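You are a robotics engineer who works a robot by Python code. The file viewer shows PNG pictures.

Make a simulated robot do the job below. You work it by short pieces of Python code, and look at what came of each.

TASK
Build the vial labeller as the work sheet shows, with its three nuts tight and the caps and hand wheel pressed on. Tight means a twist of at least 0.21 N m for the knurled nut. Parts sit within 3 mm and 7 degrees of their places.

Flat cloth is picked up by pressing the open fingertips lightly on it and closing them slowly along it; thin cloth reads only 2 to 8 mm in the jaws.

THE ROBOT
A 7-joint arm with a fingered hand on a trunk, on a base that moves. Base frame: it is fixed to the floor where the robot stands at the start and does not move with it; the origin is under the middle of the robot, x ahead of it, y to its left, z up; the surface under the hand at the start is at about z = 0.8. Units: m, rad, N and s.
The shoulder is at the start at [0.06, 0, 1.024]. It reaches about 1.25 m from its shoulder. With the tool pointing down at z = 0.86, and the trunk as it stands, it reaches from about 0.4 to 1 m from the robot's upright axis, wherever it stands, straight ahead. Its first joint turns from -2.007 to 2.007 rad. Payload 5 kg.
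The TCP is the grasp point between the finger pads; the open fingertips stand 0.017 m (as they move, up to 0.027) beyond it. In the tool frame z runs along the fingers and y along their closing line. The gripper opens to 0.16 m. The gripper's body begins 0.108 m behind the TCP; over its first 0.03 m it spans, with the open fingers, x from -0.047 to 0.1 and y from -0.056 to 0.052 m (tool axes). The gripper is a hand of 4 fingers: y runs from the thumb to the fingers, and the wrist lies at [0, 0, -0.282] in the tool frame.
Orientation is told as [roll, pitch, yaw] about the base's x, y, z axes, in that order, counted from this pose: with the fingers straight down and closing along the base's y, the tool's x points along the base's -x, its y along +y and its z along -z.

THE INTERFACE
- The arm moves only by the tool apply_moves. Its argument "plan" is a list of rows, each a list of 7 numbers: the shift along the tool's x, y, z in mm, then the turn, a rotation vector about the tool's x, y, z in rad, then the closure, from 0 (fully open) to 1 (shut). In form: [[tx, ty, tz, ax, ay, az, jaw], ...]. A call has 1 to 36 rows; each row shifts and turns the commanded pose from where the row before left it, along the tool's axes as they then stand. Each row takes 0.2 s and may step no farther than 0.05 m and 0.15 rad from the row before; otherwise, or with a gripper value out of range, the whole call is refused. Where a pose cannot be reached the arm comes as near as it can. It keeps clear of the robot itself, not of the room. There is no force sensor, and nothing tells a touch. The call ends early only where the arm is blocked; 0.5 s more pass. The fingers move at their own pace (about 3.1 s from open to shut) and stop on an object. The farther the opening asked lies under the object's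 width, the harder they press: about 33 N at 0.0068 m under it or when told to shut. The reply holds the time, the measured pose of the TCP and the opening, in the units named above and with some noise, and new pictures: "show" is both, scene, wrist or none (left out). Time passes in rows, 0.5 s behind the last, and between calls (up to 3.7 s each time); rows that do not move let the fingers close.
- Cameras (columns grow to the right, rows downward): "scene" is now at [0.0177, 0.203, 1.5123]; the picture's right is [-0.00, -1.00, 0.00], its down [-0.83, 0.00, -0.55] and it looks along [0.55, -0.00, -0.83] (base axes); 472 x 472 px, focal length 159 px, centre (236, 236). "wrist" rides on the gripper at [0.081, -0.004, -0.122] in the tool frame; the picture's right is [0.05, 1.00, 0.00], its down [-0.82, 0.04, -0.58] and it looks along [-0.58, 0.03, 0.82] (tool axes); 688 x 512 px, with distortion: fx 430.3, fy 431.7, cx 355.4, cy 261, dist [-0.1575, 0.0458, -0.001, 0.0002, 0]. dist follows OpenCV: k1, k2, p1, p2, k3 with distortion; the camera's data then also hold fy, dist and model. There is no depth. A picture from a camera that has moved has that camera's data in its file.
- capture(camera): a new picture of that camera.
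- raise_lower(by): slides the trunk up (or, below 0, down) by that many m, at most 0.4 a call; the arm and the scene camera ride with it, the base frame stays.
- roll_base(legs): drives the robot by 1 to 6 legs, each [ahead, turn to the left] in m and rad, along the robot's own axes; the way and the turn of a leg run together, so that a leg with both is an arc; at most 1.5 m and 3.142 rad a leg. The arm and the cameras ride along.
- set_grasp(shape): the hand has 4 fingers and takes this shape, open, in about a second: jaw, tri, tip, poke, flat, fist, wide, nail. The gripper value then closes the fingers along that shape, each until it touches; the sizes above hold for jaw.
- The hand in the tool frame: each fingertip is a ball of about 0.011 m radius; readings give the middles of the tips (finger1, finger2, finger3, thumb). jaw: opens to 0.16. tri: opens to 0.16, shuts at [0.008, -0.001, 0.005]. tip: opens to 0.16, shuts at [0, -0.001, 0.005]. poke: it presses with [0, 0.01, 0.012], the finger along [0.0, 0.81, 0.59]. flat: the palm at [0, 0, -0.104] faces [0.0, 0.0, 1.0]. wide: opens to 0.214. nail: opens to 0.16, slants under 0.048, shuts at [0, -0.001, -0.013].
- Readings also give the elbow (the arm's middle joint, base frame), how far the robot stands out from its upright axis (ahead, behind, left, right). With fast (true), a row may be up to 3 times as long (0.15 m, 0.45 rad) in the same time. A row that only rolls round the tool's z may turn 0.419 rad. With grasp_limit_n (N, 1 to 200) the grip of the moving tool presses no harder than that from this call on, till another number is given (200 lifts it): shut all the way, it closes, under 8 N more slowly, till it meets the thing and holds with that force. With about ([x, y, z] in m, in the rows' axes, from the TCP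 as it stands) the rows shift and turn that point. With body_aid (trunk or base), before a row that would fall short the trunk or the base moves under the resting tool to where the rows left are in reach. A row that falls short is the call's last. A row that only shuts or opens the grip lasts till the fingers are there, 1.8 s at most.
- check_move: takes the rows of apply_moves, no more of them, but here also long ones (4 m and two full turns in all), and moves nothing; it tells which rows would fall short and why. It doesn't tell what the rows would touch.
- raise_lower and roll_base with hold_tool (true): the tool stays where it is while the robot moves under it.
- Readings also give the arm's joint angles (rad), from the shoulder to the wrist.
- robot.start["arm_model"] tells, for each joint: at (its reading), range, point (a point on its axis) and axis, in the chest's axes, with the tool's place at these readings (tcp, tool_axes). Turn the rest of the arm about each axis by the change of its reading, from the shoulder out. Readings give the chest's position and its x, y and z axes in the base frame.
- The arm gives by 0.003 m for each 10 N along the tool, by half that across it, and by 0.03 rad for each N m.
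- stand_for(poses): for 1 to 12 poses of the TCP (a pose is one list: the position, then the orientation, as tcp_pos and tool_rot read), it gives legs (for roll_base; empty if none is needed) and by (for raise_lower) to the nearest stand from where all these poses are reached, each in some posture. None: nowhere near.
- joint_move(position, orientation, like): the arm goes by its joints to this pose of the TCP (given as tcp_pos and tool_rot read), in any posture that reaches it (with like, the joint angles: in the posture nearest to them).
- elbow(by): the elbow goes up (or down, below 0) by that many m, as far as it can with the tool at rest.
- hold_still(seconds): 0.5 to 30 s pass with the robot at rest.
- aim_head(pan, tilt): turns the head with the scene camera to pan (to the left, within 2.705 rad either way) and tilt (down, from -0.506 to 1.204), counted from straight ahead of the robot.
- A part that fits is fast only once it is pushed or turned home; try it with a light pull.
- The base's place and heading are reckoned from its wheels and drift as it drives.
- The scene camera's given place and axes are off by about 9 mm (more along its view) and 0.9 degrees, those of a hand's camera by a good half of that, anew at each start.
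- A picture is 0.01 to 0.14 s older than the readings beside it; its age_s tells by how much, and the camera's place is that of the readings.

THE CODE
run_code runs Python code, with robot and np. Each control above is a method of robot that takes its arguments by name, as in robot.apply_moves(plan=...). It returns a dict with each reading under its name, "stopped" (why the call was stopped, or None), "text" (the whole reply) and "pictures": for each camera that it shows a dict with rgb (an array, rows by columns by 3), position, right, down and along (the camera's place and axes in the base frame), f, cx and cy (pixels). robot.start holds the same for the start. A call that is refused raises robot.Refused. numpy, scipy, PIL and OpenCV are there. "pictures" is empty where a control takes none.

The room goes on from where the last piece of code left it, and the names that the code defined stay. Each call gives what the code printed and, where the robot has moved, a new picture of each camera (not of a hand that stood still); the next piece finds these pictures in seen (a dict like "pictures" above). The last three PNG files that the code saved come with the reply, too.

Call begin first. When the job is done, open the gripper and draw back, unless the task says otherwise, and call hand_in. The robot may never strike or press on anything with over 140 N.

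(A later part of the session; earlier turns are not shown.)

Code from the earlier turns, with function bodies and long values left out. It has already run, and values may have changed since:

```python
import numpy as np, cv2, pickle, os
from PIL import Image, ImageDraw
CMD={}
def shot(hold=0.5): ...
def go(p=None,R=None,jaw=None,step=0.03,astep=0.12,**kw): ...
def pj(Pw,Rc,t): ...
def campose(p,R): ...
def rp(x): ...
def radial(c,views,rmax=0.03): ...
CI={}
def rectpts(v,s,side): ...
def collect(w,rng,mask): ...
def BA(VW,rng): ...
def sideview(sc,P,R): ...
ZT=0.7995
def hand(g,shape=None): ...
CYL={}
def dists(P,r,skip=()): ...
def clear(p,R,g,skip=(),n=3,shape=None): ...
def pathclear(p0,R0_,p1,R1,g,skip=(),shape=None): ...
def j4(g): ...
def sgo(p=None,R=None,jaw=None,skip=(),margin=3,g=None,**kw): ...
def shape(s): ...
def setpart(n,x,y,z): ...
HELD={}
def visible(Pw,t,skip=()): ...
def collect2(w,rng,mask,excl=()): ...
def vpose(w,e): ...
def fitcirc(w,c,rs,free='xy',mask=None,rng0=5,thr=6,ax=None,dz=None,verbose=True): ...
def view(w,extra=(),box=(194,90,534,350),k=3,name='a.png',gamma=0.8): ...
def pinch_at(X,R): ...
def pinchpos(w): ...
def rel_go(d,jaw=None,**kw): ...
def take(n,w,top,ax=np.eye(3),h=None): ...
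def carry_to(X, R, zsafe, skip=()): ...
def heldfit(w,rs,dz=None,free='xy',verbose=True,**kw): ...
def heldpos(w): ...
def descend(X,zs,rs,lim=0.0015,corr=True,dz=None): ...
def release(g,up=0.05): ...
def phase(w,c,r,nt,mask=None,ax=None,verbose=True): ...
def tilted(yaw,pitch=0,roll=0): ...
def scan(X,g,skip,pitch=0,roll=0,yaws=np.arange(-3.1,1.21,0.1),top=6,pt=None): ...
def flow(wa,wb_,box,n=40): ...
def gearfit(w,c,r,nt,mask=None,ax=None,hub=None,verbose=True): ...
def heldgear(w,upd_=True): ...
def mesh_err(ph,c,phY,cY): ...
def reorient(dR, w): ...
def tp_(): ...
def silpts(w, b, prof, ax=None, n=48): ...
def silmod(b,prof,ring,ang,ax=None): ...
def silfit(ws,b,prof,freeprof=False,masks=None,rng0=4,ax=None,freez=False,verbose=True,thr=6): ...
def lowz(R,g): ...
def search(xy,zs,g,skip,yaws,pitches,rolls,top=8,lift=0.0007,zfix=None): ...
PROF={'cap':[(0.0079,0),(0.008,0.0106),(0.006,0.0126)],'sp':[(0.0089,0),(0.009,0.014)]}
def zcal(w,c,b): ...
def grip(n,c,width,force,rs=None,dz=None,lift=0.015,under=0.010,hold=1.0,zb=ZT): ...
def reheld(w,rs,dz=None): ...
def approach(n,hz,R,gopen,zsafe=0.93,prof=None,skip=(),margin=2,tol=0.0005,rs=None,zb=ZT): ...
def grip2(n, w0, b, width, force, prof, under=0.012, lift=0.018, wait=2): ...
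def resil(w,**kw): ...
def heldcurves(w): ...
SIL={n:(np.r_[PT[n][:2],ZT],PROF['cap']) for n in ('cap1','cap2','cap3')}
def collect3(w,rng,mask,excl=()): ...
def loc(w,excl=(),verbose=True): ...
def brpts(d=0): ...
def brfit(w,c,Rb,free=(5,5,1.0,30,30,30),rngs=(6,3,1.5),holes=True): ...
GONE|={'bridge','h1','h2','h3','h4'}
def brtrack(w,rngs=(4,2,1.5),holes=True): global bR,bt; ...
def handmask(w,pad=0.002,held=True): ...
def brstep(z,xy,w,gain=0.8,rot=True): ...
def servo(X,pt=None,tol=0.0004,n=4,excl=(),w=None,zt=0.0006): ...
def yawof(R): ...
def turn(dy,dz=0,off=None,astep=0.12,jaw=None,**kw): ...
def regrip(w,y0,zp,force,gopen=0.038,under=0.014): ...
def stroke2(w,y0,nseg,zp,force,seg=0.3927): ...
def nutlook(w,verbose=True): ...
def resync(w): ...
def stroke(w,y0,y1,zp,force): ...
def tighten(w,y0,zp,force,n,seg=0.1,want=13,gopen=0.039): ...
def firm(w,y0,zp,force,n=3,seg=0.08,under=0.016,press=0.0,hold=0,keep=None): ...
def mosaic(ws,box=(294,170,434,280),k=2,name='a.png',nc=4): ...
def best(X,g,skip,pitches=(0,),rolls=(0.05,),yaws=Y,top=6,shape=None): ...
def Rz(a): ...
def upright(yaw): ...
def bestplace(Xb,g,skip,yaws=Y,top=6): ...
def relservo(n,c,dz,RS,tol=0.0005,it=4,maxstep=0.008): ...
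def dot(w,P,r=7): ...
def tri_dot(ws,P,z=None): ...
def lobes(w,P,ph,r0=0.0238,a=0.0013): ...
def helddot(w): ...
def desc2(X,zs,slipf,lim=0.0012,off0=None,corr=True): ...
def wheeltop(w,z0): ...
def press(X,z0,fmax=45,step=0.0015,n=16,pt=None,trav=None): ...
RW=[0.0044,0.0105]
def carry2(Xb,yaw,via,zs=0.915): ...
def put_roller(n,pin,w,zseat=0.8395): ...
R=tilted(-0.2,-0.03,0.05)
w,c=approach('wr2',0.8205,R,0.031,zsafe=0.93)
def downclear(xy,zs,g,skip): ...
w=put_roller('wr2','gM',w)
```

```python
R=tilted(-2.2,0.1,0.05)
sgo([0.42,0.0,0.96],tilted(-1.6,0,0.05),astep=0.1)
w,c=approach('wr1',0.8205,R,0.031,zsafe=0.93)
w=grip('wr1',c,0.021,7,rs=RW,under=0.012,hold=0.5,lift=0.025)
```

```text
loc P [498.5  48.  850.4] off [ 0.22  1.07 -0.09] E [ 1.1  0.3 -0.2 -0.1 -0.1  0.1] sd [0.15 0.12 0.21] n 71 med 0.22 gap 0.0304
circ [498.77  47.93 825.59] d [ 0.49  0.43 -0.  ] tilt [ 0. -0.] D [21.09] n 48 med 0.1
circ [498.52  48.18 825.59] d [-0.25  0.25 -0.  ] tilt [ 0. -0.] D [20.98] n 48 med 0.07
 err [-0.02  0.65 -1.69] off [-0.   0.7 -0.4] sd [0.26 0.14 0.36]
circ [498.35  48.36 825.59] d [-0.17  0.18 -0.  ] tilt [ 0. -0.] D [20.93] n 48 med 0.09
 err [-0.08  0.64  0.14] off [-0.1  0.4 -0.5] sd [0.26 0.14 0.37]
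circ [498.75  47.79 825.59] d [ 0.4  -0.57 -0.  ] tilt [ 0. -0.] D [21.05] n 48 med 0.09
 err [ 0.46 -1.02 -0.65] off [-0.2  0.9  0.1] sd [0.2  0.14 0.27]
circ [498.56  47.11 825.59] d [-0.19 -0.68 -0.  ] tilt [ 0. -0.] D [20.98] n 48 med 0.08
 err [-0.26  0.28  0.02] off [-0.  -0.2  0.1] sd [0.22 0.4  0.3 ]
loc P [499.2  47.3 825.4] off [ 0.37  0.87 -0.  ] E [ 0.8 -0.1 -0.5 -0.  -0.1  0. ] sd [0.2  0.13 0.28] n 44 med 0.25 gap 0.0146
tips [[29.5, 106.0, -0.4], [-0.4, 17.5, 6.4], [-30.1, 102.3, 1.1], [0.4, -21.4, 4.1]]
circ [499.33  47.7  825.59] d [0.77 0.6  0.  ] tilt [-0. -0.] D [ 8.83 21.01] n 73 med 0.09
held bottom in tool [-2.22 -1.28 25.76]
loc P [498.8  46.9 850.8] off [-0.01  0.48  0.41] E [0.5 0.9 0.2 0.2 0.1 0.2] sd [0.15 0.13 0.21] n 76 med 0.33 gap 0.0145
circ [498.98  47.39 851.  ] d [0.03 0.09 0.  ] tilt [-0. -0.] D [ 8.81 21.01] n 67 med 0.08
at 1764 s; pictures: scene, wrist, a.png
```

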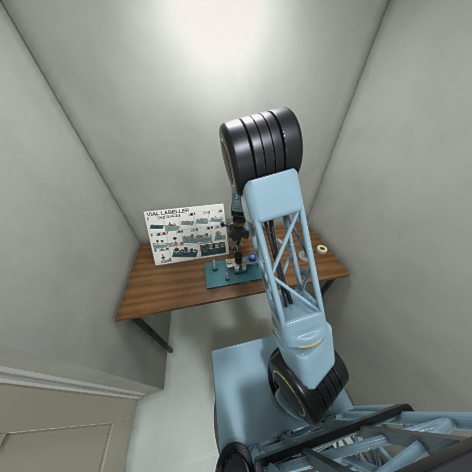

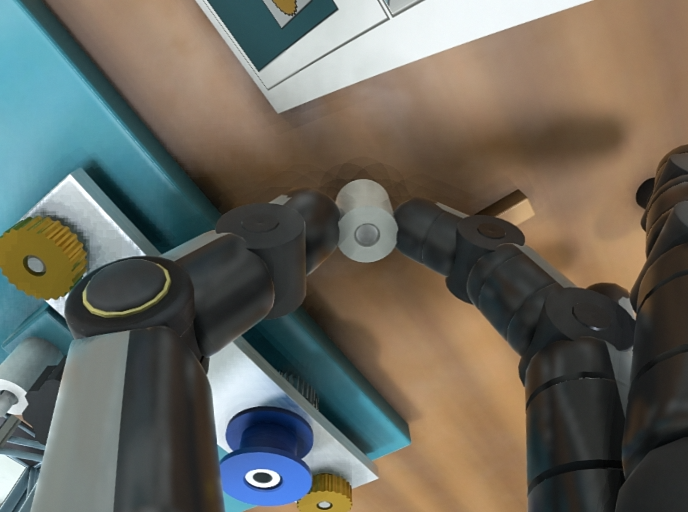

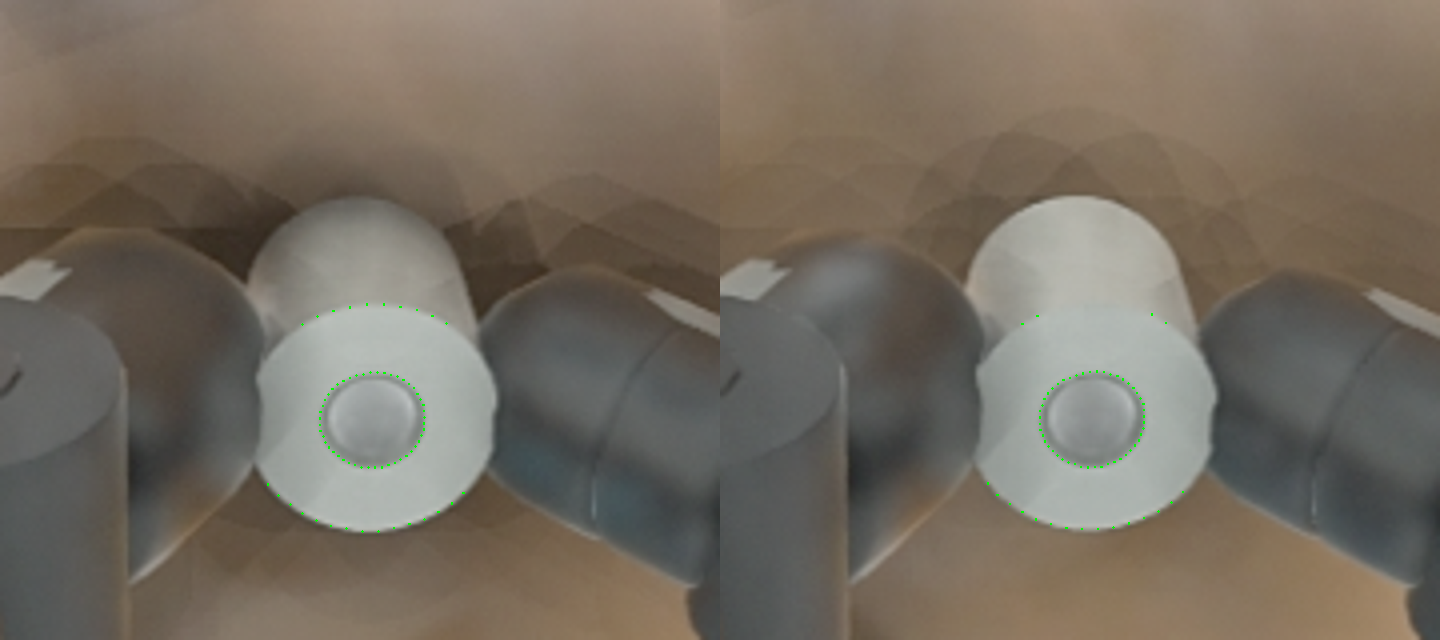

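```python
sgo(CMD['p']+[0,0,0.095],step=0.02)
sgo(CMD['p']+[-0.08,0,0.0],step=0.02)
carry2([*CI['gL'][:2],0.900],-0.15,[0.34,0.07],zs=0.92)
w=loc(shot());print(w['roff'],w['q']);reheld(w,RW);view(w)
downclear(CI['gL'],(0.88,0.87,0.86,0.85,0.8395),0.029,('gL',))
```

```text
loc P [311.  132.1 926.9] off [-0.32  0.76  1.03] E [-0.1 -0.5 -0.2 -1.1  0.   0.9] sd [0.14 0.14 0.17] n 134 med 0.19 gap 0.0145
[0.0008 0.0049 0.0004] [-0.34   0.148 -0.099  2.234  0.131  0.845 -1.267]
circ [310.63 132.05 927.12] d [ 0.    0.08 -0.  ] tilt [-0.  0.] D [ 8.48 20.97] n 57 med 0.18
0.88 [(33.2, 'sp', 'spareD'), (36.6, 'wr2', 'tnail'), (38.5, 'gM', 'thumb')]
0.87 [(30.8, 'sp', 'spareD'), (31.5, 'wr2', 'thumb'), (33.8, 'gM', 'thumb')]
0.86 [(26.6, 'wr2', 'thumb'), (28.2, 'sp', 'spareD'), (29.5, 'gM', 'thumb')]
0.85 [(22.1, 'wr2', 'thumb'), (22.4, 'bossG', 'thumb'), (24.9, 'sp', 'spareD')]
0.8395 [(13.4, 'bossG', 'thumb'), (17.5, 'wr2', 'thumb2'), (21.0, 'block', 'thumb')]
at 1775 s; pictures: scene, wrist, a.png
```

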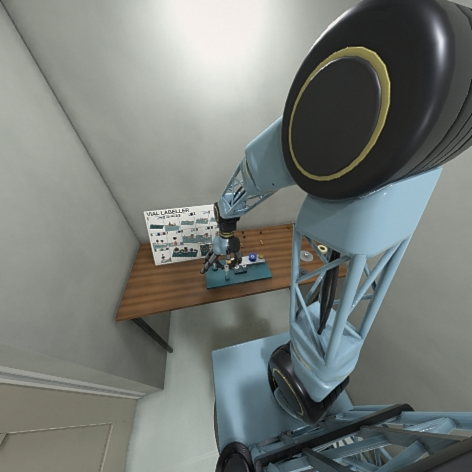

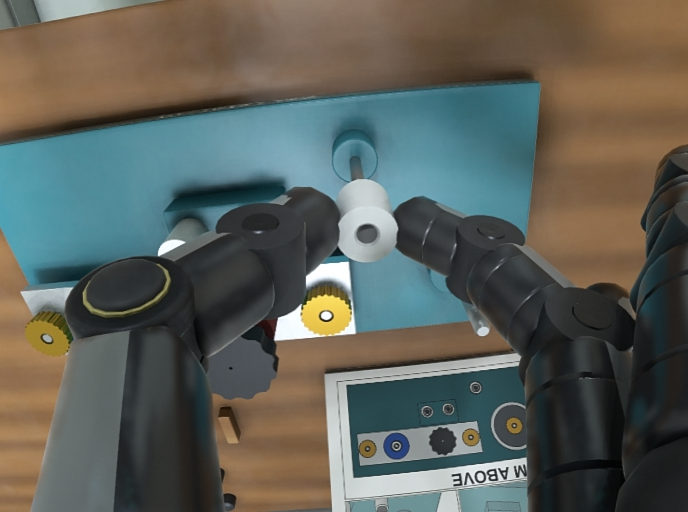

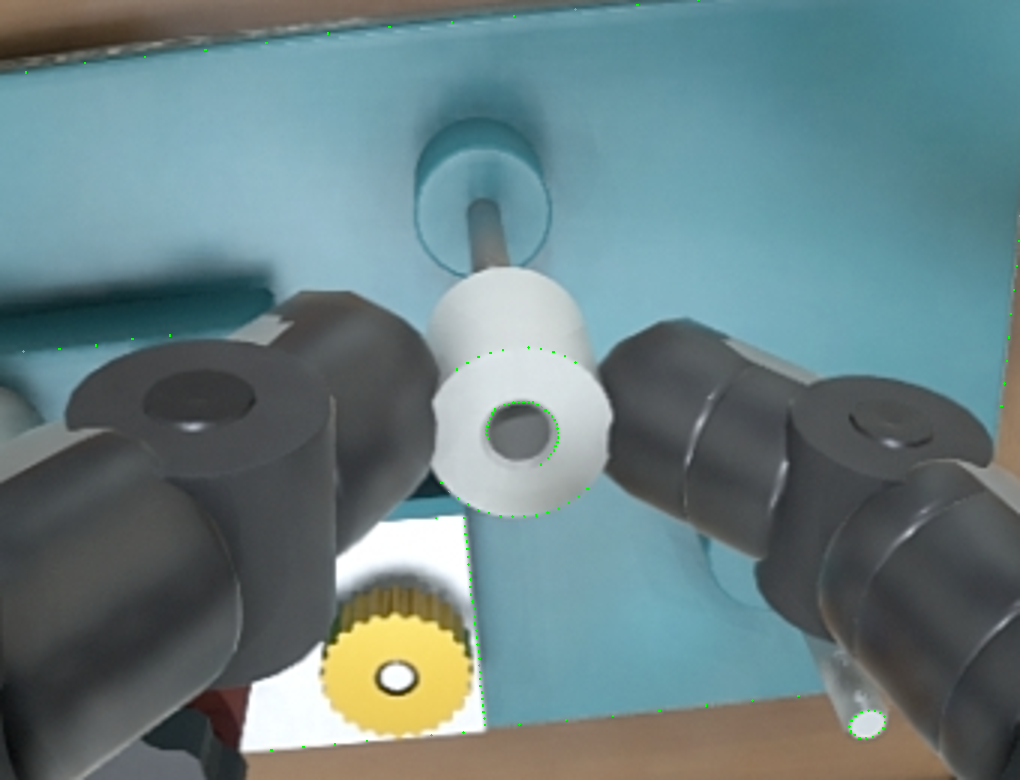

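```python
w=put_roller('wr1','gL',w)
for p_ in ('gR','gM','gL'): GONE.discard(p_)
for n in ('cap1','cap2','cap3'):
    print(n,SIL[n]);search(CYL[n][0][:2],ZT/1,0.026,(n,'table'),np.arange(-3.3,1.3,0.1),(0,-0.15,-0.3),(0,),top=8)
for n,r_ in (('gR','wr3'),('gM','wr2'),('gL','wr1')):
    print(n);o=best([*CI[n][:2],0.8655+0.0145],0.024,(n,r_),pitches=(0,-0.15,-0.3),rolls=(0,),yaws=np.arange(-3.3,1.5,0.1),top=8)
```

```text
servo err [0.09 0.17 0.38]
 z 874.0 bottom [ -0.01  -0.76 873.72] lag -0.28 slip [0. 0. 0.] gap 0.0145
 z 871.0 bottom [  0.1   -0.35 871.06] lag -0.22 slip [0.02 0.02 0.  ] gap 0.0145
 z 866.0 bottom [ -0.65   0.03 866.39] lag 0.17 slip [0.11 0.02 0.01] gap 0.0145
 z 858.0 bottom [  0.03  -0.12 857.35] lag -0.47 slip [-0.   -0.01 -0.  ] gap 0.0144
 z 850.0 bottom [  0.28   0.29 849.73] lag -0.74 slip [-0.01 -0.01 -0.  ] gap 0.0144
 z 844.0 bottom [  0.28  -0.36 843.73] lag -1.01 slip [0.07 0.05 0.01] gap 0.0144
 z 841.0 bottom [ -0.56   0.07 841.28] lag -0.73 slip [-0.06  0.05 -0.  ] gap 0.0144
 z 839.2 bottom [ -0.26   0.06 839.68] lag 0.48 gap 0.0144
tips [[30.0, 125.0, -15.0], [-0.0, 25.0, 6.0], [-30.0, 124.0, -15.0], [0.0, -28.0, 4.0]] 0.0296
loc P [311.4 130.8 925.7] off [-0.74 -0.53  0.65] E [-0.1 -0.2  0.5 -1.3 -0.2  1. ] sd [0.14 0.14 0.17] n 132 med 0.23 gap 0.0294
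circ [310.7  131.23 865.5 ] d [-0.25  0.01  0.  ] tilt [-0.  0.] D [21.] n 48 med 0.09
top by zcal [0.3109 0.1312 0.8648]
cap1 (array([ 0.6158, -0.0351,  0.7995]), [(0.0079, 0), (0.008, 0.0106), (0.006, 0.0126)])
((6.1, 'cap2', 'thumb'), 1.2, -0.3, 0, np.float64(15.7))
((5.7, 'cap2', 'thumb'), 1.2, -0.15, 0, np.float64(15.6))
((5.0, 'cap2', 'thumb'), 1.2, 0, 0, np.float64(15.1))
((3.3, 'st2', 'spareD'), 1.1, 0, 0, np.float64(15.1))
((2.6, 'st2', 'spareD'), 1.1, -0.15, 0, np.float64(15.6))
((1.6, 'st2', 'spareD'), 1.1, -0.3, 0, np.float64(15.7))
((0.7, 'sheet', 'spare'), 0.7, -0.3, 0, np.float64(15.7))
((-2.2, 'sheet', 'spare'), 0.7, -0.15, 0, np.float64(15.6))
cap2 (array([ 0.6635, -0.0359,  0.7995]), [(0.0079, 0), (0.008, 0.0106), (0.006, 0.0126)])
((1.5, 'sheet', 'spare'), 0.7, -0.3, 0, np.float64(15.7))
((-3.4, 'wallB', 'thumb2'), 0.8, -0.3, 0, np.float64(15.7))
((-5.2, 'sheet', 'spare'), 0.6, -0.3, 0, np.float64(15.7))
((-6.4, 'wallB', 'palm'), 0.7, -0.15, 0, np.float64(15.6))
((-7.7, 'sheet', 'spare'), 0.6, -0.15, 0, np.float64(15.6))
((-8.5, 'wallB', 'thumb2'), 0.9, -0.3, 0, np.float64(15.7))
((-9.0, 'wallB', 'thumb2'), 0.8, -0.15, 0, np.float64(15.6))
((-10.6, 'sheet', 'spare'), 0.5, -0.3, 0, np.float64(15.7))
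cap3 (array([ 0.6369, -0.1582,  0.7995]), [(0.0079, 0), (0.008, 0.0106), (0.006, 0.0126)])
((11.9, 'cap1', 'spareD'), 0.6, -0.3, 0, np.float64(15.7))
((10.9, 'cap2', 'spareD'), 0.2, -0.3, 0, np.float64(15.7))
((9.1, 'cap1', 'spareM'), 0.6, -0.15, 0, np.float64(15.6))
((8.9, 'st1', 'spareD'), 0.7, -0.15, 0, np.float64(15.6))
((8.0, 'cap1', 'spareM'), 0.3, -0.3, 0, np.float64(15.7))
((7.9, 'cap2', 'spareM'), 0.2, -0.15, 0, np.float64(15.6))
((7.5, 'st1', 'spareD'), 0.7, -0.3, 0, np.float64(15.7))
((6.7, 'cap1', 'spareM'), 0.4, -0.3, 0, np.float64(15.7))
gR
   ((12.1, 'wheel', 'thumb'), 0.9, -0.15, 0)
   ((10.7, 'wheel', 'thumb'), 0.9, 0, 0)
   ((10.6, 'wr2', 'fnail'), 0.9, -0.3, 0)
   ((9.9, 'wheel', 'thumb'), 1.0, -0.3, 0)
   ((9.4, 'wheel', 'thumb'), 1.0, -0.15, 0)
   ((9.4, 'blue', 'spareD'), -2.3, -0.3, 0)
   ((8.3, 'wr2', 'fnail'), 0.8, -0.3, 0)
   ((8.0, 'blue', 'spareD'), -2.3, -0.15, 0)
gM
   ((12.2, 'wr3', 'thumb'), -0.9, 0, 0)
   ((10.8, 'wheel', 'finger'), -1.0, -0.3, 0)
   ((10.8, 'sp', 'spareM'), -0.9, -0.15, 0)
   ((10.2, 'wheel', 'finger'), -1.0, -0.15, 0)
   ((9.0, 'wheel', 'finger2'), -1.0, 0, 0)
   ((7.8, 'wheel', 'finger'), -1.1, -0.3, 0)
   ((7.7, 'sp', 'spareM'), -0.9, -0.3, 0)
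   ((6.6, 'wheel', 'finger2'), -1.1, -0.15, 0)
gL
   ((29.2, 'bossG', 'fnail'), 1.4, 0, 0)
   ((29.2, 'bossG', 'fnail'), 1.3, 0, 0)
   ((28.8, 'bossG', 'fnail'), 1.4, -0.15, 0)
   ((28.8, 'bossG', 'fnail'), 1.3, -0.15, 0)
   ((28.6, 'bossG', 'fnail'), 1.4, -0.3, 0)
   ((28.6, 'bossG', 'fnail'), 1.3, -0.3, 0)
   ((28.5, 'wr2', 'thumb'), 1.2, 0, 0)
   ((28.4, 'wr2', 'tnail'), -0.2, -0.3, 0)
at 1794 s; pictures: scene, wrist, b.png, a.png
```

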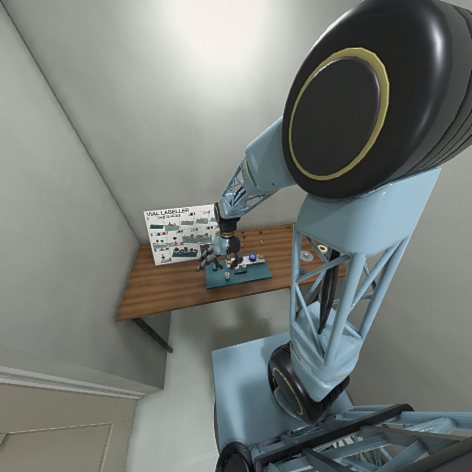

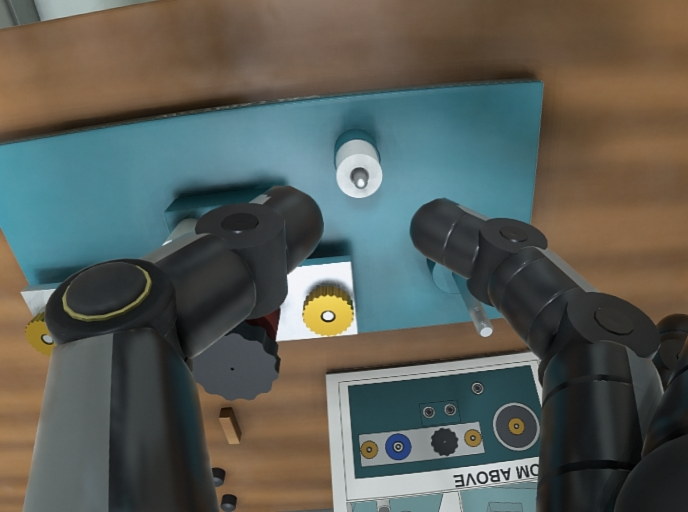

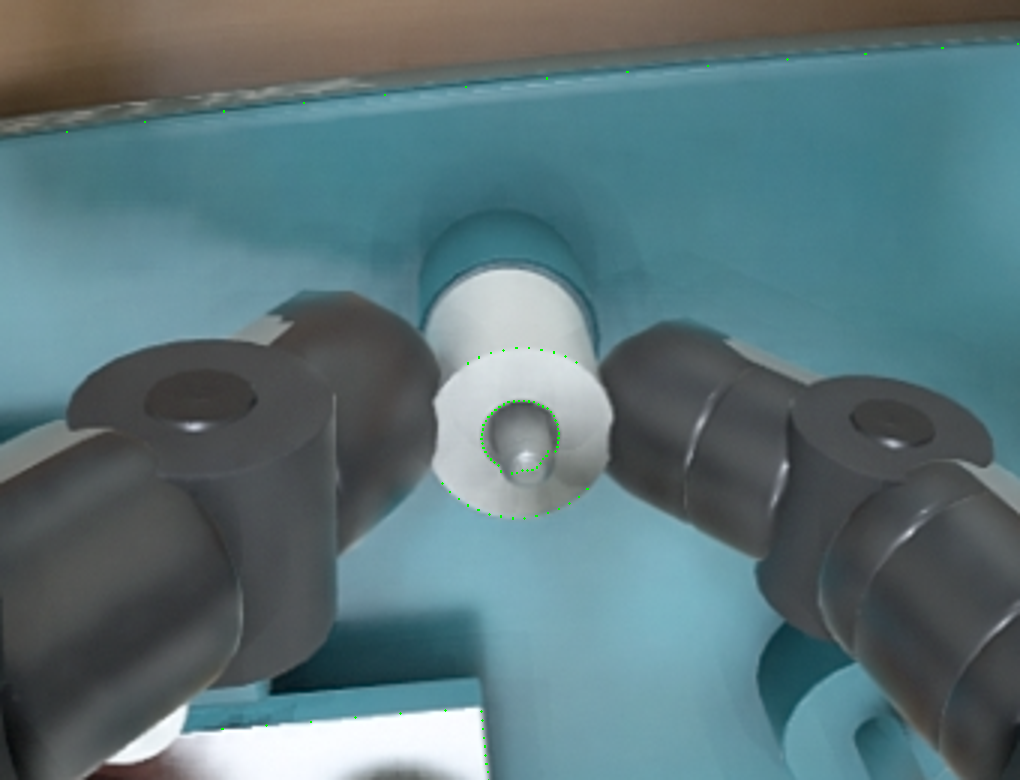

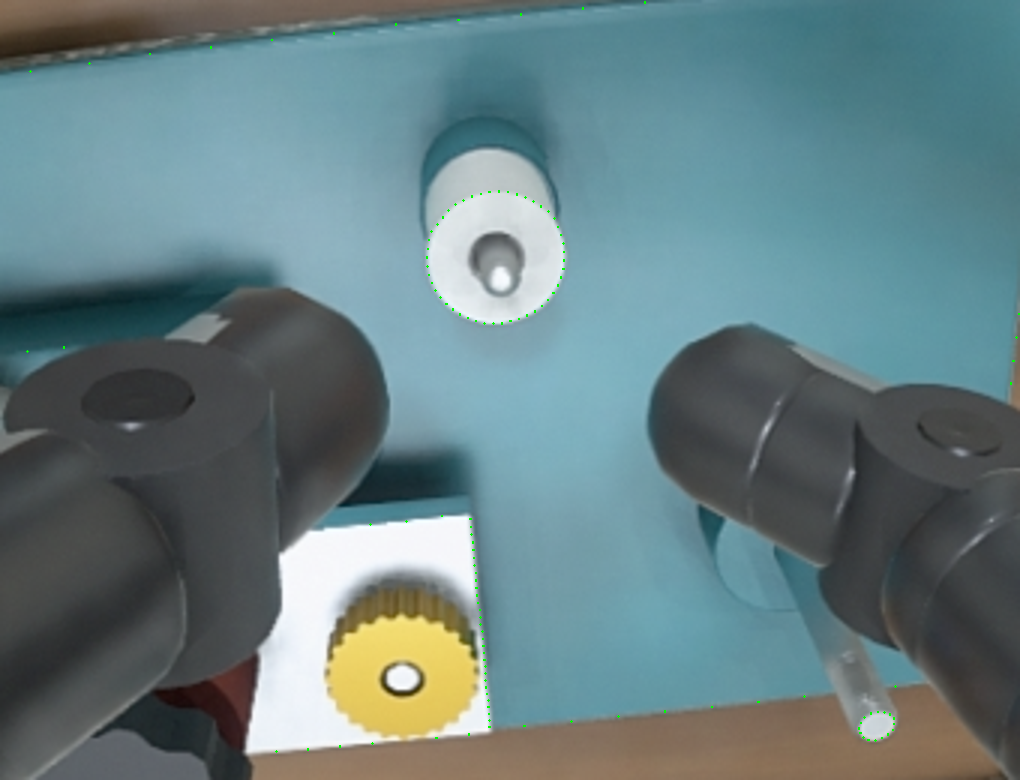

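```python
print('cap1');o=best([*CYL['cap1'][0][:2],0.8148],0.024,('cap1','cap3','table'),pitches=(0,-0.15,-0.3,-0.45,0.2),rolls=(0,),yaws=np.arange(-3.3,1.35,0.05),top=12)
print('cap2');o=best([*CYL['cap2'][0][:2],0.8148],0.024,('cap2','cap1','cap3','table'),pitches=(-0.3,-0.4,-0.5,-0.6),rolls=(0,0.05),yaws=np.arange(-1,1.35,0.05),top=12)
print('cap2 other way');o=best([*CYL['cap2'][0][:2],0.8148],0.024,('cap2','cap1','cap3','table'),pitches=(0.3,0.45,0.6),rolls=(0,),yaws=np.arange(-4.0,-2.5,0.05),top=6)
print('cap3');o=best([*CYL['cap3'][0][:2],0.8148],0.024,('cap3','table'),pitches=(0,-0.1,-0.2,-0.3),rolls=(0,),yaws=np.arange(-1,1.2,0.05),top=8)
```

```text
cap1
   ((19.0, 'wallB', 'cam'), -2.85, 0.2, 0)
   ((18.1, 'wallB', 'cam'), -2.9, 0.2, 0)
   ((17.3, 'wallB', 'cam'), -2.95, 0.2, 0)
   ((16.7, 'wallB', 'cam'), -3.0, 0.2, 0)
   ((16.2, 'wallB', 'cam'), -3.05, 0.2, 0)
   ((15.9, 'wallB', 'cam'), -3.1, 0.2, 0)
   ((14.2, 'st1', 'spareD'), -3.15, 0.2, 0)
   ((13.7, 'wallB', 'spare'), -2.8, 0.2, 0)
   ((9.8, 'st1', 'spareD'), -3.2, 0.2, 0)
   ((8.3, 'wallB', 'spare'), -2.75, 0.2, 0)
   ((7.2, 'cap2', 'thumb'), 1.15, -0.15, 0)
   ((6.9, 'cap2', 'thumb'), 1.2, -0.45, 0)
cap2
   ((7.7, 'sheet', 'spare'), 0.65, -0.6, 0.05)
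   ((6.9, 'st2', 'spareM'), 0.7, -0.5, 0.05)
   ((5.8, 'sheet', 'spare'), 0.7, -0.5, 0)
   ((5.2, 'sheet', 'spare'), 0.65, -0.5, 0.05)
   ((4.3, 'sheet', 'spare'), 0.65, -0.6, 0)
   ((4.1, 'st2', 'spareM'), 0.7, -0.6, 0.05)
   ((4.0, 'st2', 'spareM'), 0.7, -0.6, 0)
   ((4.0, 'sheet', 'spare'), 0.6, -0.6, 0.05)
   ((3.7, 'wallB', 'thumb2'), 0.7, -0.4, 0.05)
   ((3.6, 'sheet', 'spare'), 0.7, -0.4, 0)
   ((3.4, 'wallB', 'thumb2'), 0.75, -0.4, 0)
   ((2.7, 'sheet', 'spare'), 0.65, -0.4, 0.05)
cap2 other way
   ((25.9, 'wallB', 'tnail'), -3.35, 0.6, 0)
   ((24.6, 'st1', 'spare'), -3.4, 0.6, 0)
   ((22.9, 'wallB', 'spareD'), -3.3, 0.6, 0)
   ((19.9, 'st1', 'spare'), -3.45, 0.6, 0)
   ((18.0, 'wallB', 'spareD'), -3.25, 0.6, 0)
   ((15.1, 'st1', 'spare'), -3.5, 0.6, 0)
cap3
   ((12.5, 'st1', 'spareD'), 0.65, -0.2, 0)
   ((12.2, 'cap1', 'spareM'), 0.65, -0.1, 0)
   ((11.8, 'cap1', 'spareD'), 0.6, -0.3, 0)
   ((11.4, 'st1', 'spareD'), 0.65, -0.3, 0)
   ((10.8, 'cap2', 'spareD'), 0.2, -0.3, 0)
   ((10.4, 'cap1', 'spareM'), 0.6, -0.2, 0)
   ((10.1, 'cap1', 'spareM'), 0.25, -0.3, 0)
   ((9.3, 'st1', 'spareD'), 0.7, -0.1, 0)
at 1794 s; pictures: none, as the robot has not moved
```

```python
R=tilted(0.65,-0.2,0.0)
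sgo([0.40,0.02,0.96],tilted(0.3,0,0.0),astep=0.1)
hz=ZT+lowz(R,0.024)+0.0001;print(hz)
w,c=approach('cap3',hz,R,0.024,zsafe=0.92,prof=PROF['cap'],tol=0.0004)
print(c);view(w,box=(304,150,424,260),k=8,gamma=0.6)
```

```text
0.8145375361773323
loc P [ 636.2 -158.9  836.9] off [ 0.49 -0.54 -0.13] E [-0.1 -0.3 -0.5 -0.3  0.1 -0. ] sd [0.3  0.39 0.33] n 13 med 0.14 gap 0.024
sil [ 636.78 -158.17  799.5 ] d [-0.1   0.02  0.  ]  n 46 med 0.17
sil [ 636.34 -158.03  799.5 ] d [-0.44  0.14  0.  ]  n 48 med 0.1
 err [-0.37 -0.94 -1.74] off [ 0.4  0.5 -0.4] sd [0.3 0.4 0.3]
sil [ 636.83 -158.01  799.5 ] d [0.49 0.03 0.  ]  n 45 med 0.11
 err [ 0.04  0.32 -0.59] off [0.8 0.1 0.2] sd [0.28 0.39 0.29]
sil [ 636.69 -158.48  799.5 ] d [-0.14 -0.47  0.  ]  n 43 med 0.18
 err [ 0.71 -0.51 -0.41] off [-0.1  0.2  0.6] sd [0.28 0.39 0.29]
sil [ 637.04 -157.99  799.5 ] d [0.35 0.49 0.  ]  n 43 med 0.14
 err [-0.3   0.25  0.23] off [0.7 0.3 0.4] sd [0.32 0.4  0.31]
[ 0.637  -0.158   0.7995]
at 1805 s; pictures: scene, wrist, a.png
```

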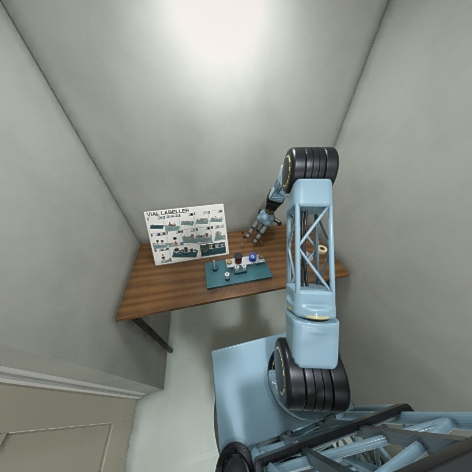

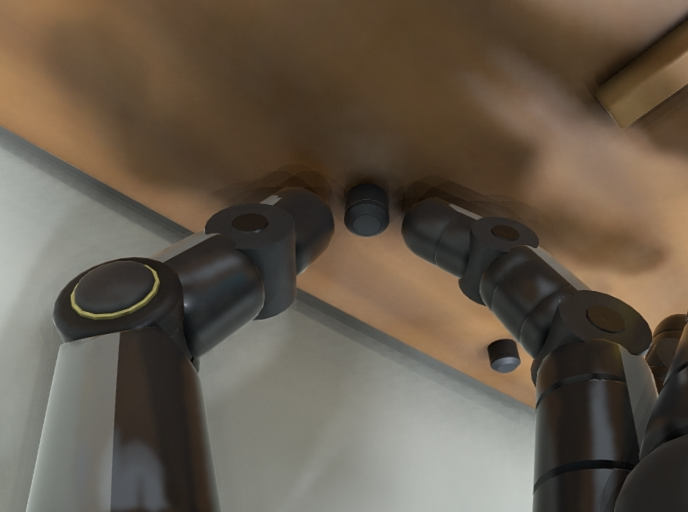

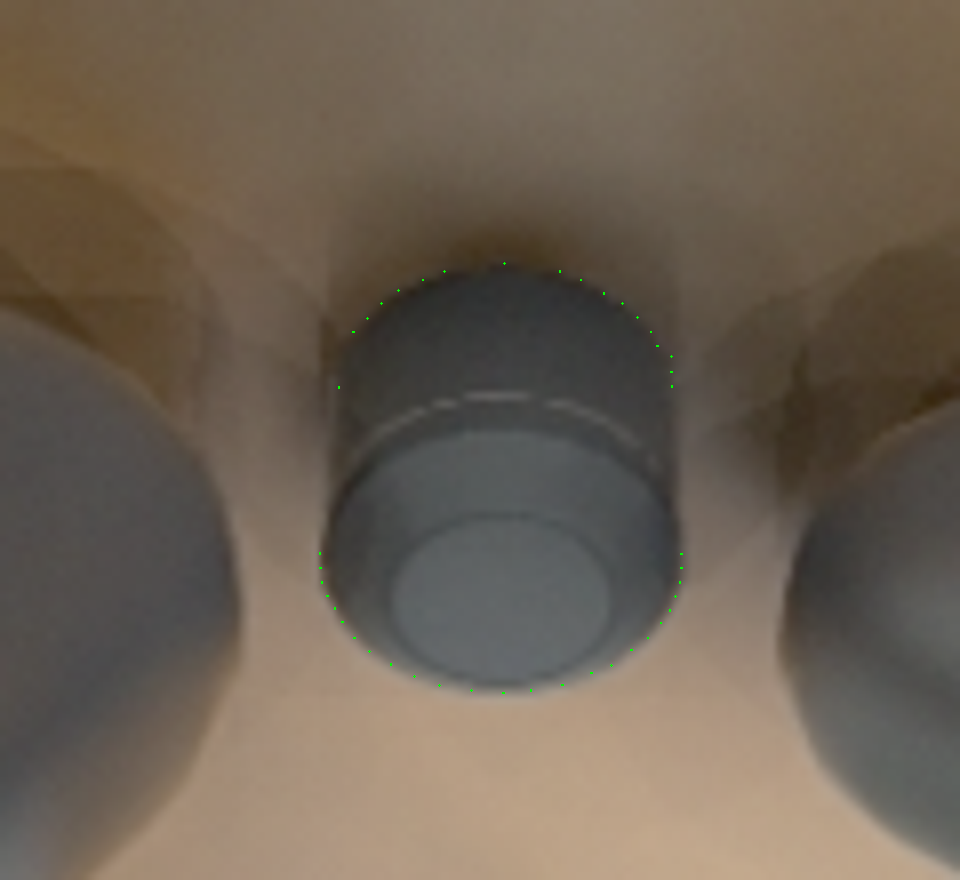

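```python
wopen=w
go(jaw=j4(0.002),grasp_limit_n=5);w0=loc(shot(0.8),('cap3',));print((w0['tips']*1000).round(1).tolist(),w0['gap'])
rel_go([0,0,0.012],step=0.004);w=loc(shot(),('cap3',));print((w['tips']*1000).round(1).tolist(),w['gap'])
Image.fromarray(np.hstack([np.array(view(x,name=None,box=(314,160,414,260),k=5,gamma=0.55)) for x in (wopen,w0,w)])).save('a.png')
```

```text
loc P [ 635.9 -158.3  819.6] off [0.45 0.42 0.79] E [-0.6  0.1 -0.3 -0.1  0.1  0.3] sd [0.37 0.41 0.36] n 12 med 0.53 gap 0.0106
[[29.7, 104.1, 0.0], [-0.2, 14.6, 6.3], [-29.8, 100.2, 1.6], [0.7, -17.7, 3.8]] 0.0106
loc P [ 635.3 -158.4  831.1] off [-0.15  0.28  0.3 ] E [-0.1 -0.2 -0.4 -0.2  0.1  0. ] sd [0.34 0.44 0.44] n 10 med 0.56 gap 0.0103
[[29.7, 104.1, 0.0], [-0.2, 14.6, 6.3], [-29.8, 100.2, 1.6], [0.7, -17.7, 3.8]] 0.0103
at 1809 s; pictures: scene, wrist, a.png
```

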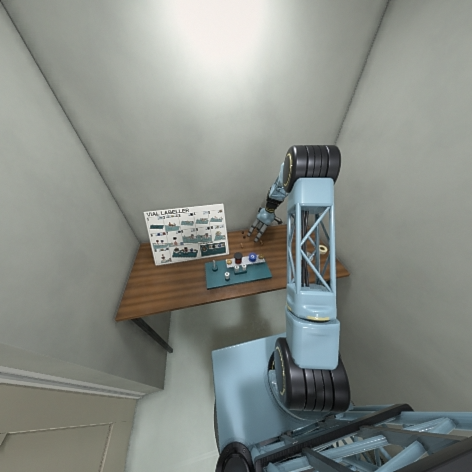

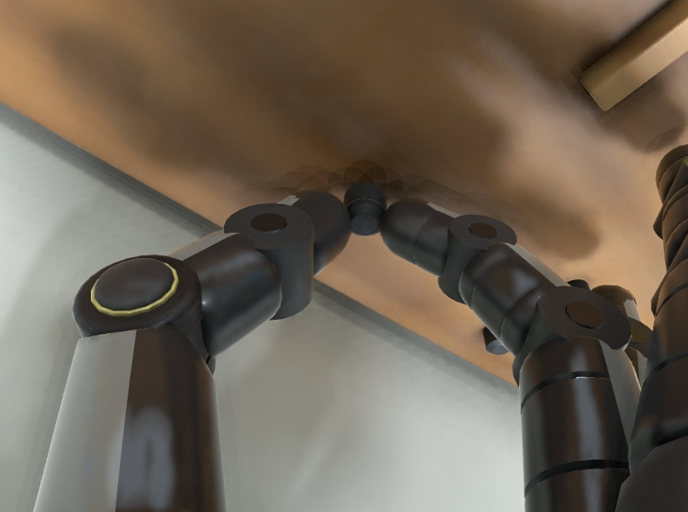

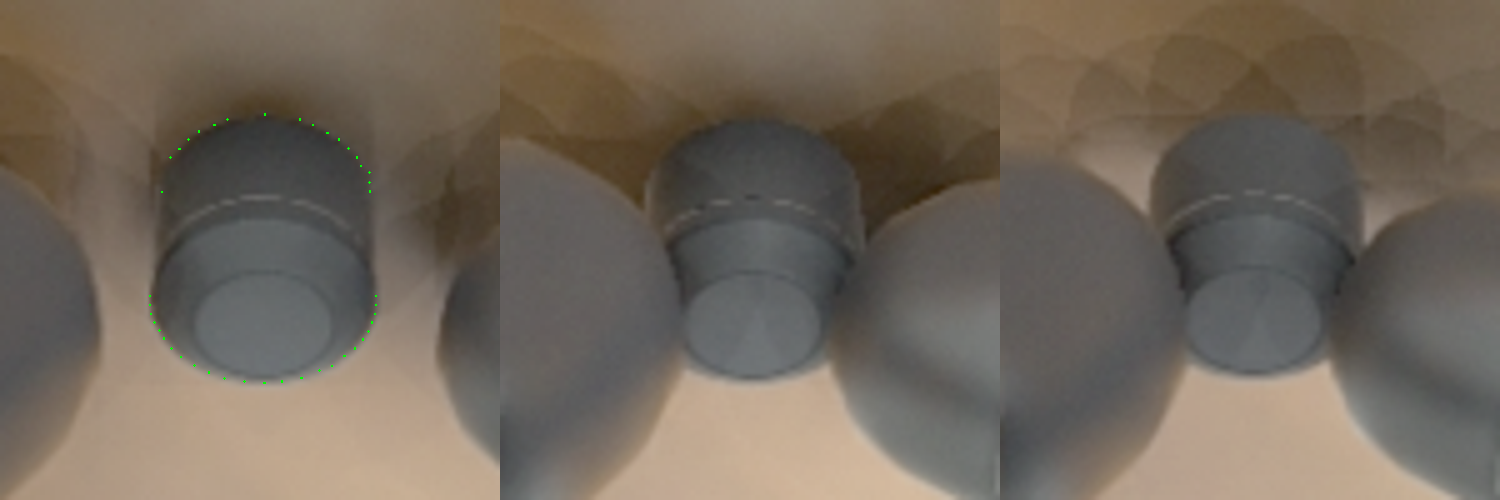

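```python
ct,_=fitcirc(wopen,c+[0,0,0.0128],[0.0048],rng0=3,thr=3);ct=zcal(wopen,ct,c*[1,1,0]);ct,_=fitcirc(wopen,ct,[0.0048],rng0=2,thr=3);HC=ct[2]-ZT;print('top h',HC)
import scipy.ndimage as ni
def capshift(wa,wb,box=(349,176,383,240)):
    # image shift of the cap between two pictures (gradient correlation)
    def g(w):
        a=w['rgb'].astype(float).mean(2);a=np.log(a+8);return ni.gaussian_gradient_magnitude(a,0.9)
    A=g(wa);B=g(wb);x0,y0,x1,y1=box;yy,xx=np.mgrid[y0:y1,x0:x1];a=A[y0:y1,x0:x1];a=(a-a.mean())/a.std()
    def f(d):
        b=ni.map_coordinates(B,[yy+d[1],xx+d[0]],order=1);return -np.mean(a*(b-b.mean())/b.std())
    from scipy.optimize import minimize
    d0=min([(dx,dy) for dx in range(-4,5) for dy in range(-6,7)],key=f);r=minimize(f,np.array(d0)+0.01,method='Nelder-Mead',options=dict(xatol=0.02,initial_simplex=np.array(d0)+np.array([[0,0],[0.5,0],[0,0.5]])));return r.x.round(2),round(-r.fun,2)
print(capshift(wopen,w0),capshift(w0,w))
wl=w;w=loc(shot(3.0),('cap3',));print(capshift(wl,w),w['gap'])
Image.fromarray(np.hstack([np.array(view(x,name=None,box=(314,160,414,260),k=5,gamma=0.55)) for x in (wopen,wl,w)])).save('a.png')
```

```text
circ [ 637.67 -157.48  812.3 ] d [0.62 0.51 0.  ] tilt [ 0. -0.] D [9.6] n 44 med 0.33
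circ [ 637.25 -157.89  813.19] d [0.2  0.13 0.  ] tilt [ 0. -0.] D [9.76] n 44 med 0.37
top h 0.013687861673293389
(array([-2.31,  0.01]), np.float64(0.74)) (array([ 0.27, -0.9 ]), np.float64(0.88))
loc P [ 635.3 -158.4  831.1] off [-0.15  0.28  0.25] E [-0.1 -0.2 -0.4 -0.2  0.1  0. ] sd [0.34 0.44 0.44] n 10 med 0.57 gap 0.0103
(array([-0.03, -0.01]), np.float64(0.99)) 0.0103
at 1812 s; pictures: scene, wrist, a.png
```

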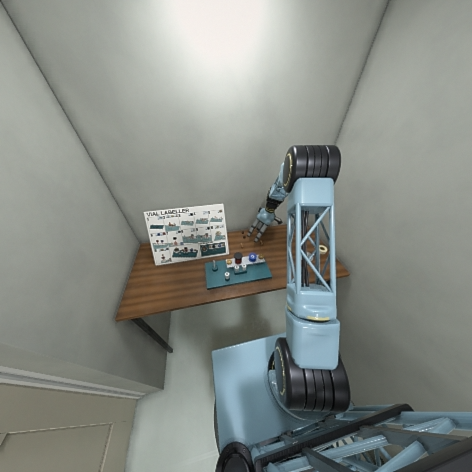

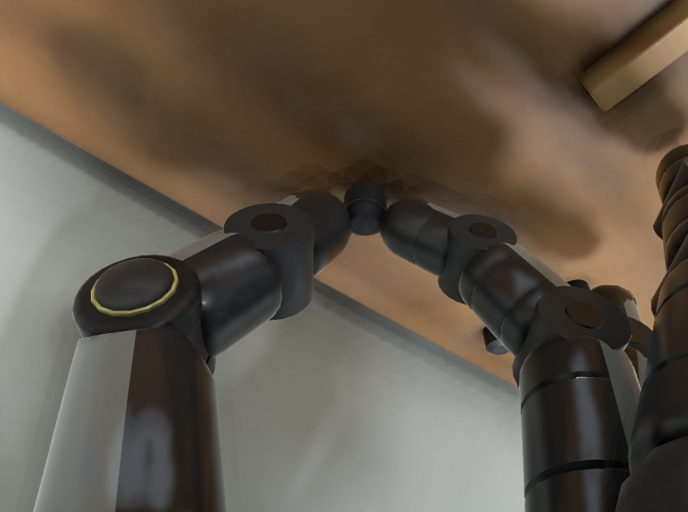

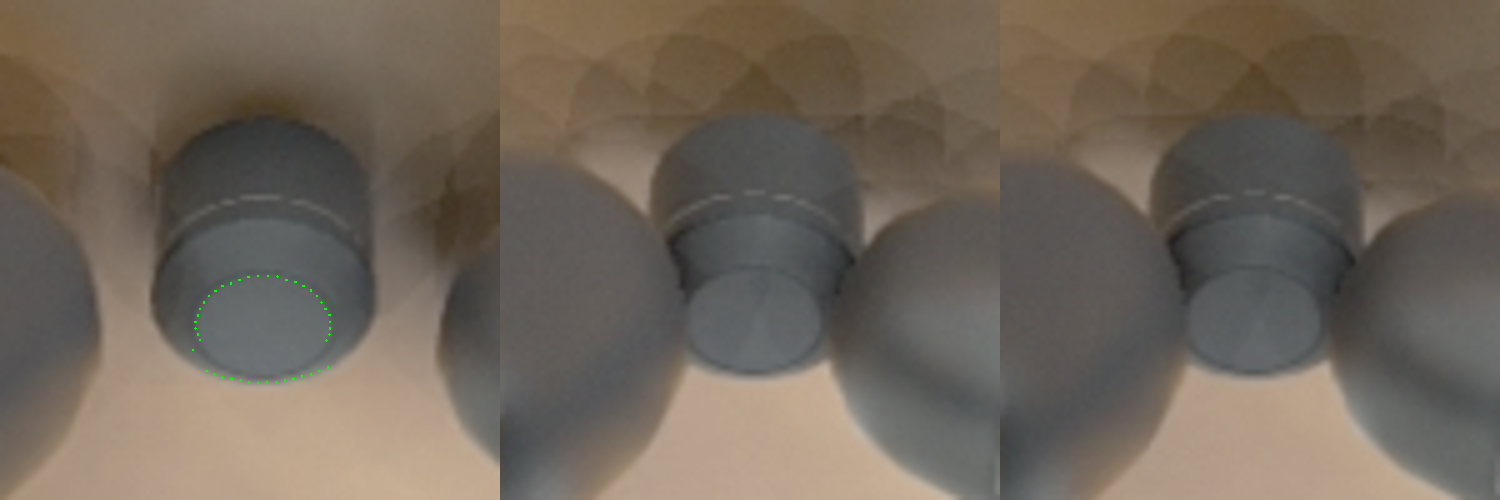

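```python
def captake(n,wopen,c,w):
    take(n,wopen,c,h=0);HELD['h']=0.013;HELD['ref']=wopen;HELD['t0']=HELD['t'].copy();return capupd(w)
def capupd(w,ref=None):
    wo=HELD['ref'];Rc,t=campose(wo['P'],wo['Rt']);f=lambda d: pj(wo['P']+wo['Rt']@(HELD['t0']+HELD['R'][:,2]*0.007+d),Rc,t)
    u0=f(np.zeros(3));box=(int(u0[0])-16,int(u0[1])-30,int(u0[0])+15,int(u0[1])+32);s,q=capshift(wo,w,box)
    ey=np.array([0,1.,0]);ez=HELD['R'][:,2];ey=ey-ez*(ey@ez);J=np.c_[f(ey*0.001)-u0,f(ez*0.001)-u0];d=np.linalg.solve(J,s)
    HELD['t']=HELD['t0']+(ey*d[0]+ez*d[1])*0.001;print('cap shift px',s,q,'-> y,z mm',d.round(2));HELD['box']=box;return d
captake('cap3',wopen,c,w);wl=w;resync(w)
bestplace([*CI['gR'][:2],0.866],0.022,('gR','wr3'),np.arange(0.6,1.2,0.05),5)
sgo(CMD['p']+[-0.03,0,0.08],step=0.015,skip=('table',))
carry2([*CI['gR'][:2],0.895],0.9,[0.42,-0.05],zs=0.92)
w=loc(shot());print(w['roff'],w['q']);print(capshift(wl,w,HELD['box']));view(w,gamma=0.6)
downclear(CI['gR'],(0.89,0.88,0.87,0.8655),0.022,('gR',))
```

```text
held bottom in tool [ 3.04 -0.18 19.49]
cap shift px [-1.5  -0.94] 0.69 -> y,z mm [-0.54 -0.47]
   ([(11.7, 'wr2', 'fnail'), (12.3, 'wheel', 'thumb')], 0.9)
   ([(11.2, 'wheel', 'thumb'), (12.9, 'wr2', 'fnail')], 0.95)
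   ([(10.6, 'wr2', 'fnail'), (12.2, 'gL', 'spareD')], 0.85)
   ([(9.9, 'wheel', 'thumb'), (14.1, 'wr2', 'fnail')], 1.0)
   ([(8.6, 'wheel', 'thumb'), (15.3, 'wr2', 'fnail')], 1.05)
loc P [342.6  36.9 914.7] off [ 1.42 -0.04 -0.47] E [ 1.2  0.3  0.1  0.  -0.7  0.9] sd [0.15 0.2  0.2 ] n 126 med 0.53 gap 0.0094
[-0.0039  0.005  -0.0008] [ 0.117  0.096  0.106  2.351  0.26   0.588 -2.688]
(array([ 0.88, -0.4 ]), np.float64(0.62))
0.89 [(16.1, 'wheel', 'tnail'), (26.3, 'gM', 'fnail'), (28.0, 'wr3', 'fnail')]
0.88 [(12.7, 'wheel', 'thumb'), (19.6, 'wr3', 'fnail'), (20.4, 'wr2', 'fnail')]
0.87 [(11.0, 'wr3', 'finger'), (12.3, 'wheel', 'thumb'), (13.4, 'wr2', 'fnail')]
0.8655 [(7.3, 'wr3', 'finger'), (11.6, 'wr2', 'fnail'), (12.3, 'wheel', 'thumb')]
at 1819 s; pictures: scene, wrist, a.png
```

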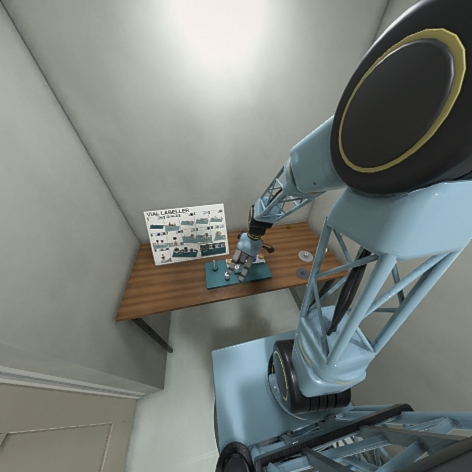

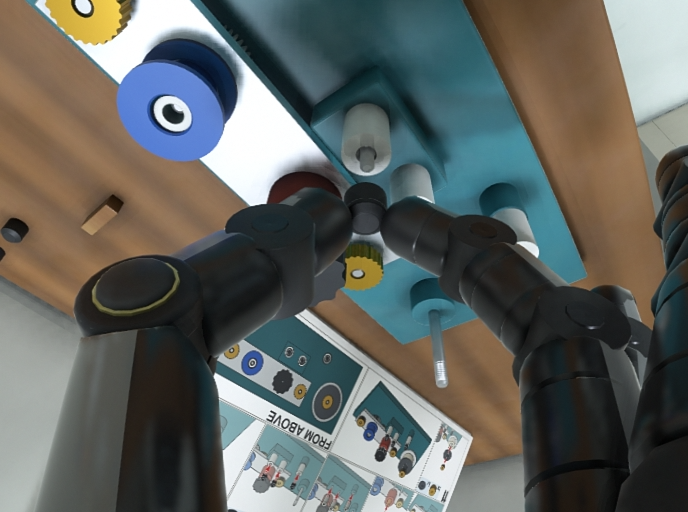

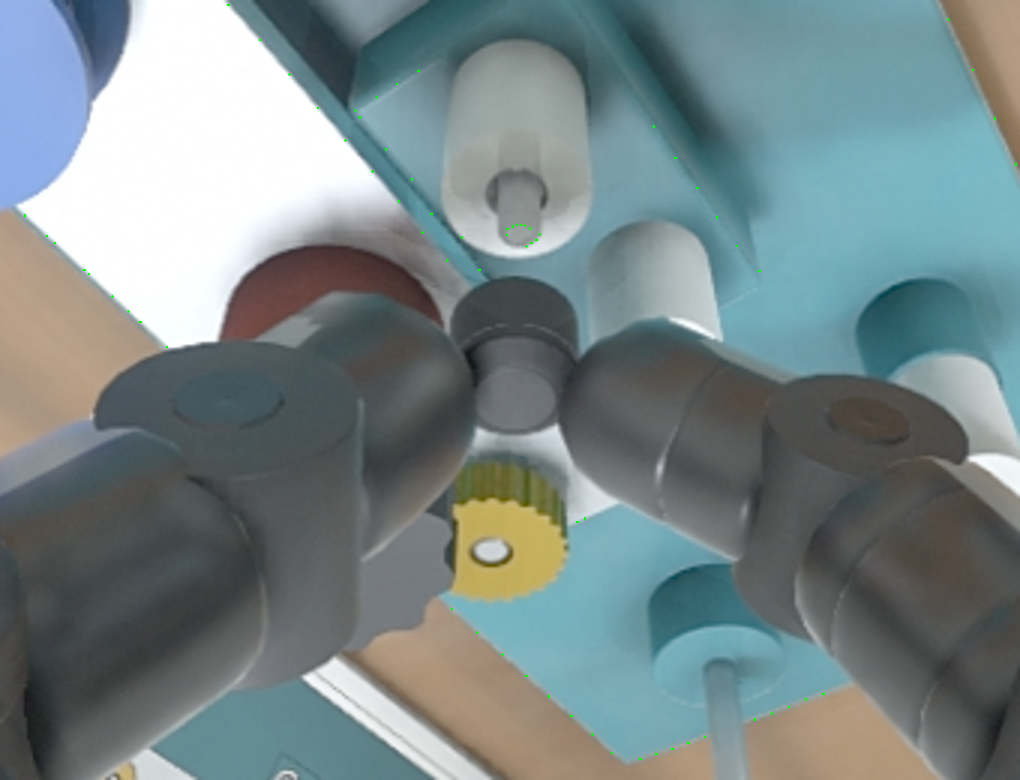

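```python
capupd(w);GONE.add('gR')
X=np.r_[CI['gR'][:2],0.8775]
rel_go(X-heldpos(w),step=0.006)
w=servo(X,HELD['t'],n=3)
def capcurves(w):
    b=heldpos(w);ax=w['Rt']@HELD['R'];t=np.linspace(0,2*np.pi,40)
    return [b+(np.c_[r*np.cos(t),r*np.sin(t),np.full_like(t,z)])@ax.T for r,z in ((0.008,0),(0.0048,0.0131))]
view(w,extra=capcurves(w),box=(314,140,424,250),k=8,gamma=0.6)
```

```text
cap shift px [-0.84 -1.03] 0.58 -> y,z mm [-0.3  -0.53]
 servo err [-0.18 -0.58 -0.8 ]
 servo err [ 0.23 -0.29 -0.26]
at 1822 s; pictures: scene, wrist, a.png
```

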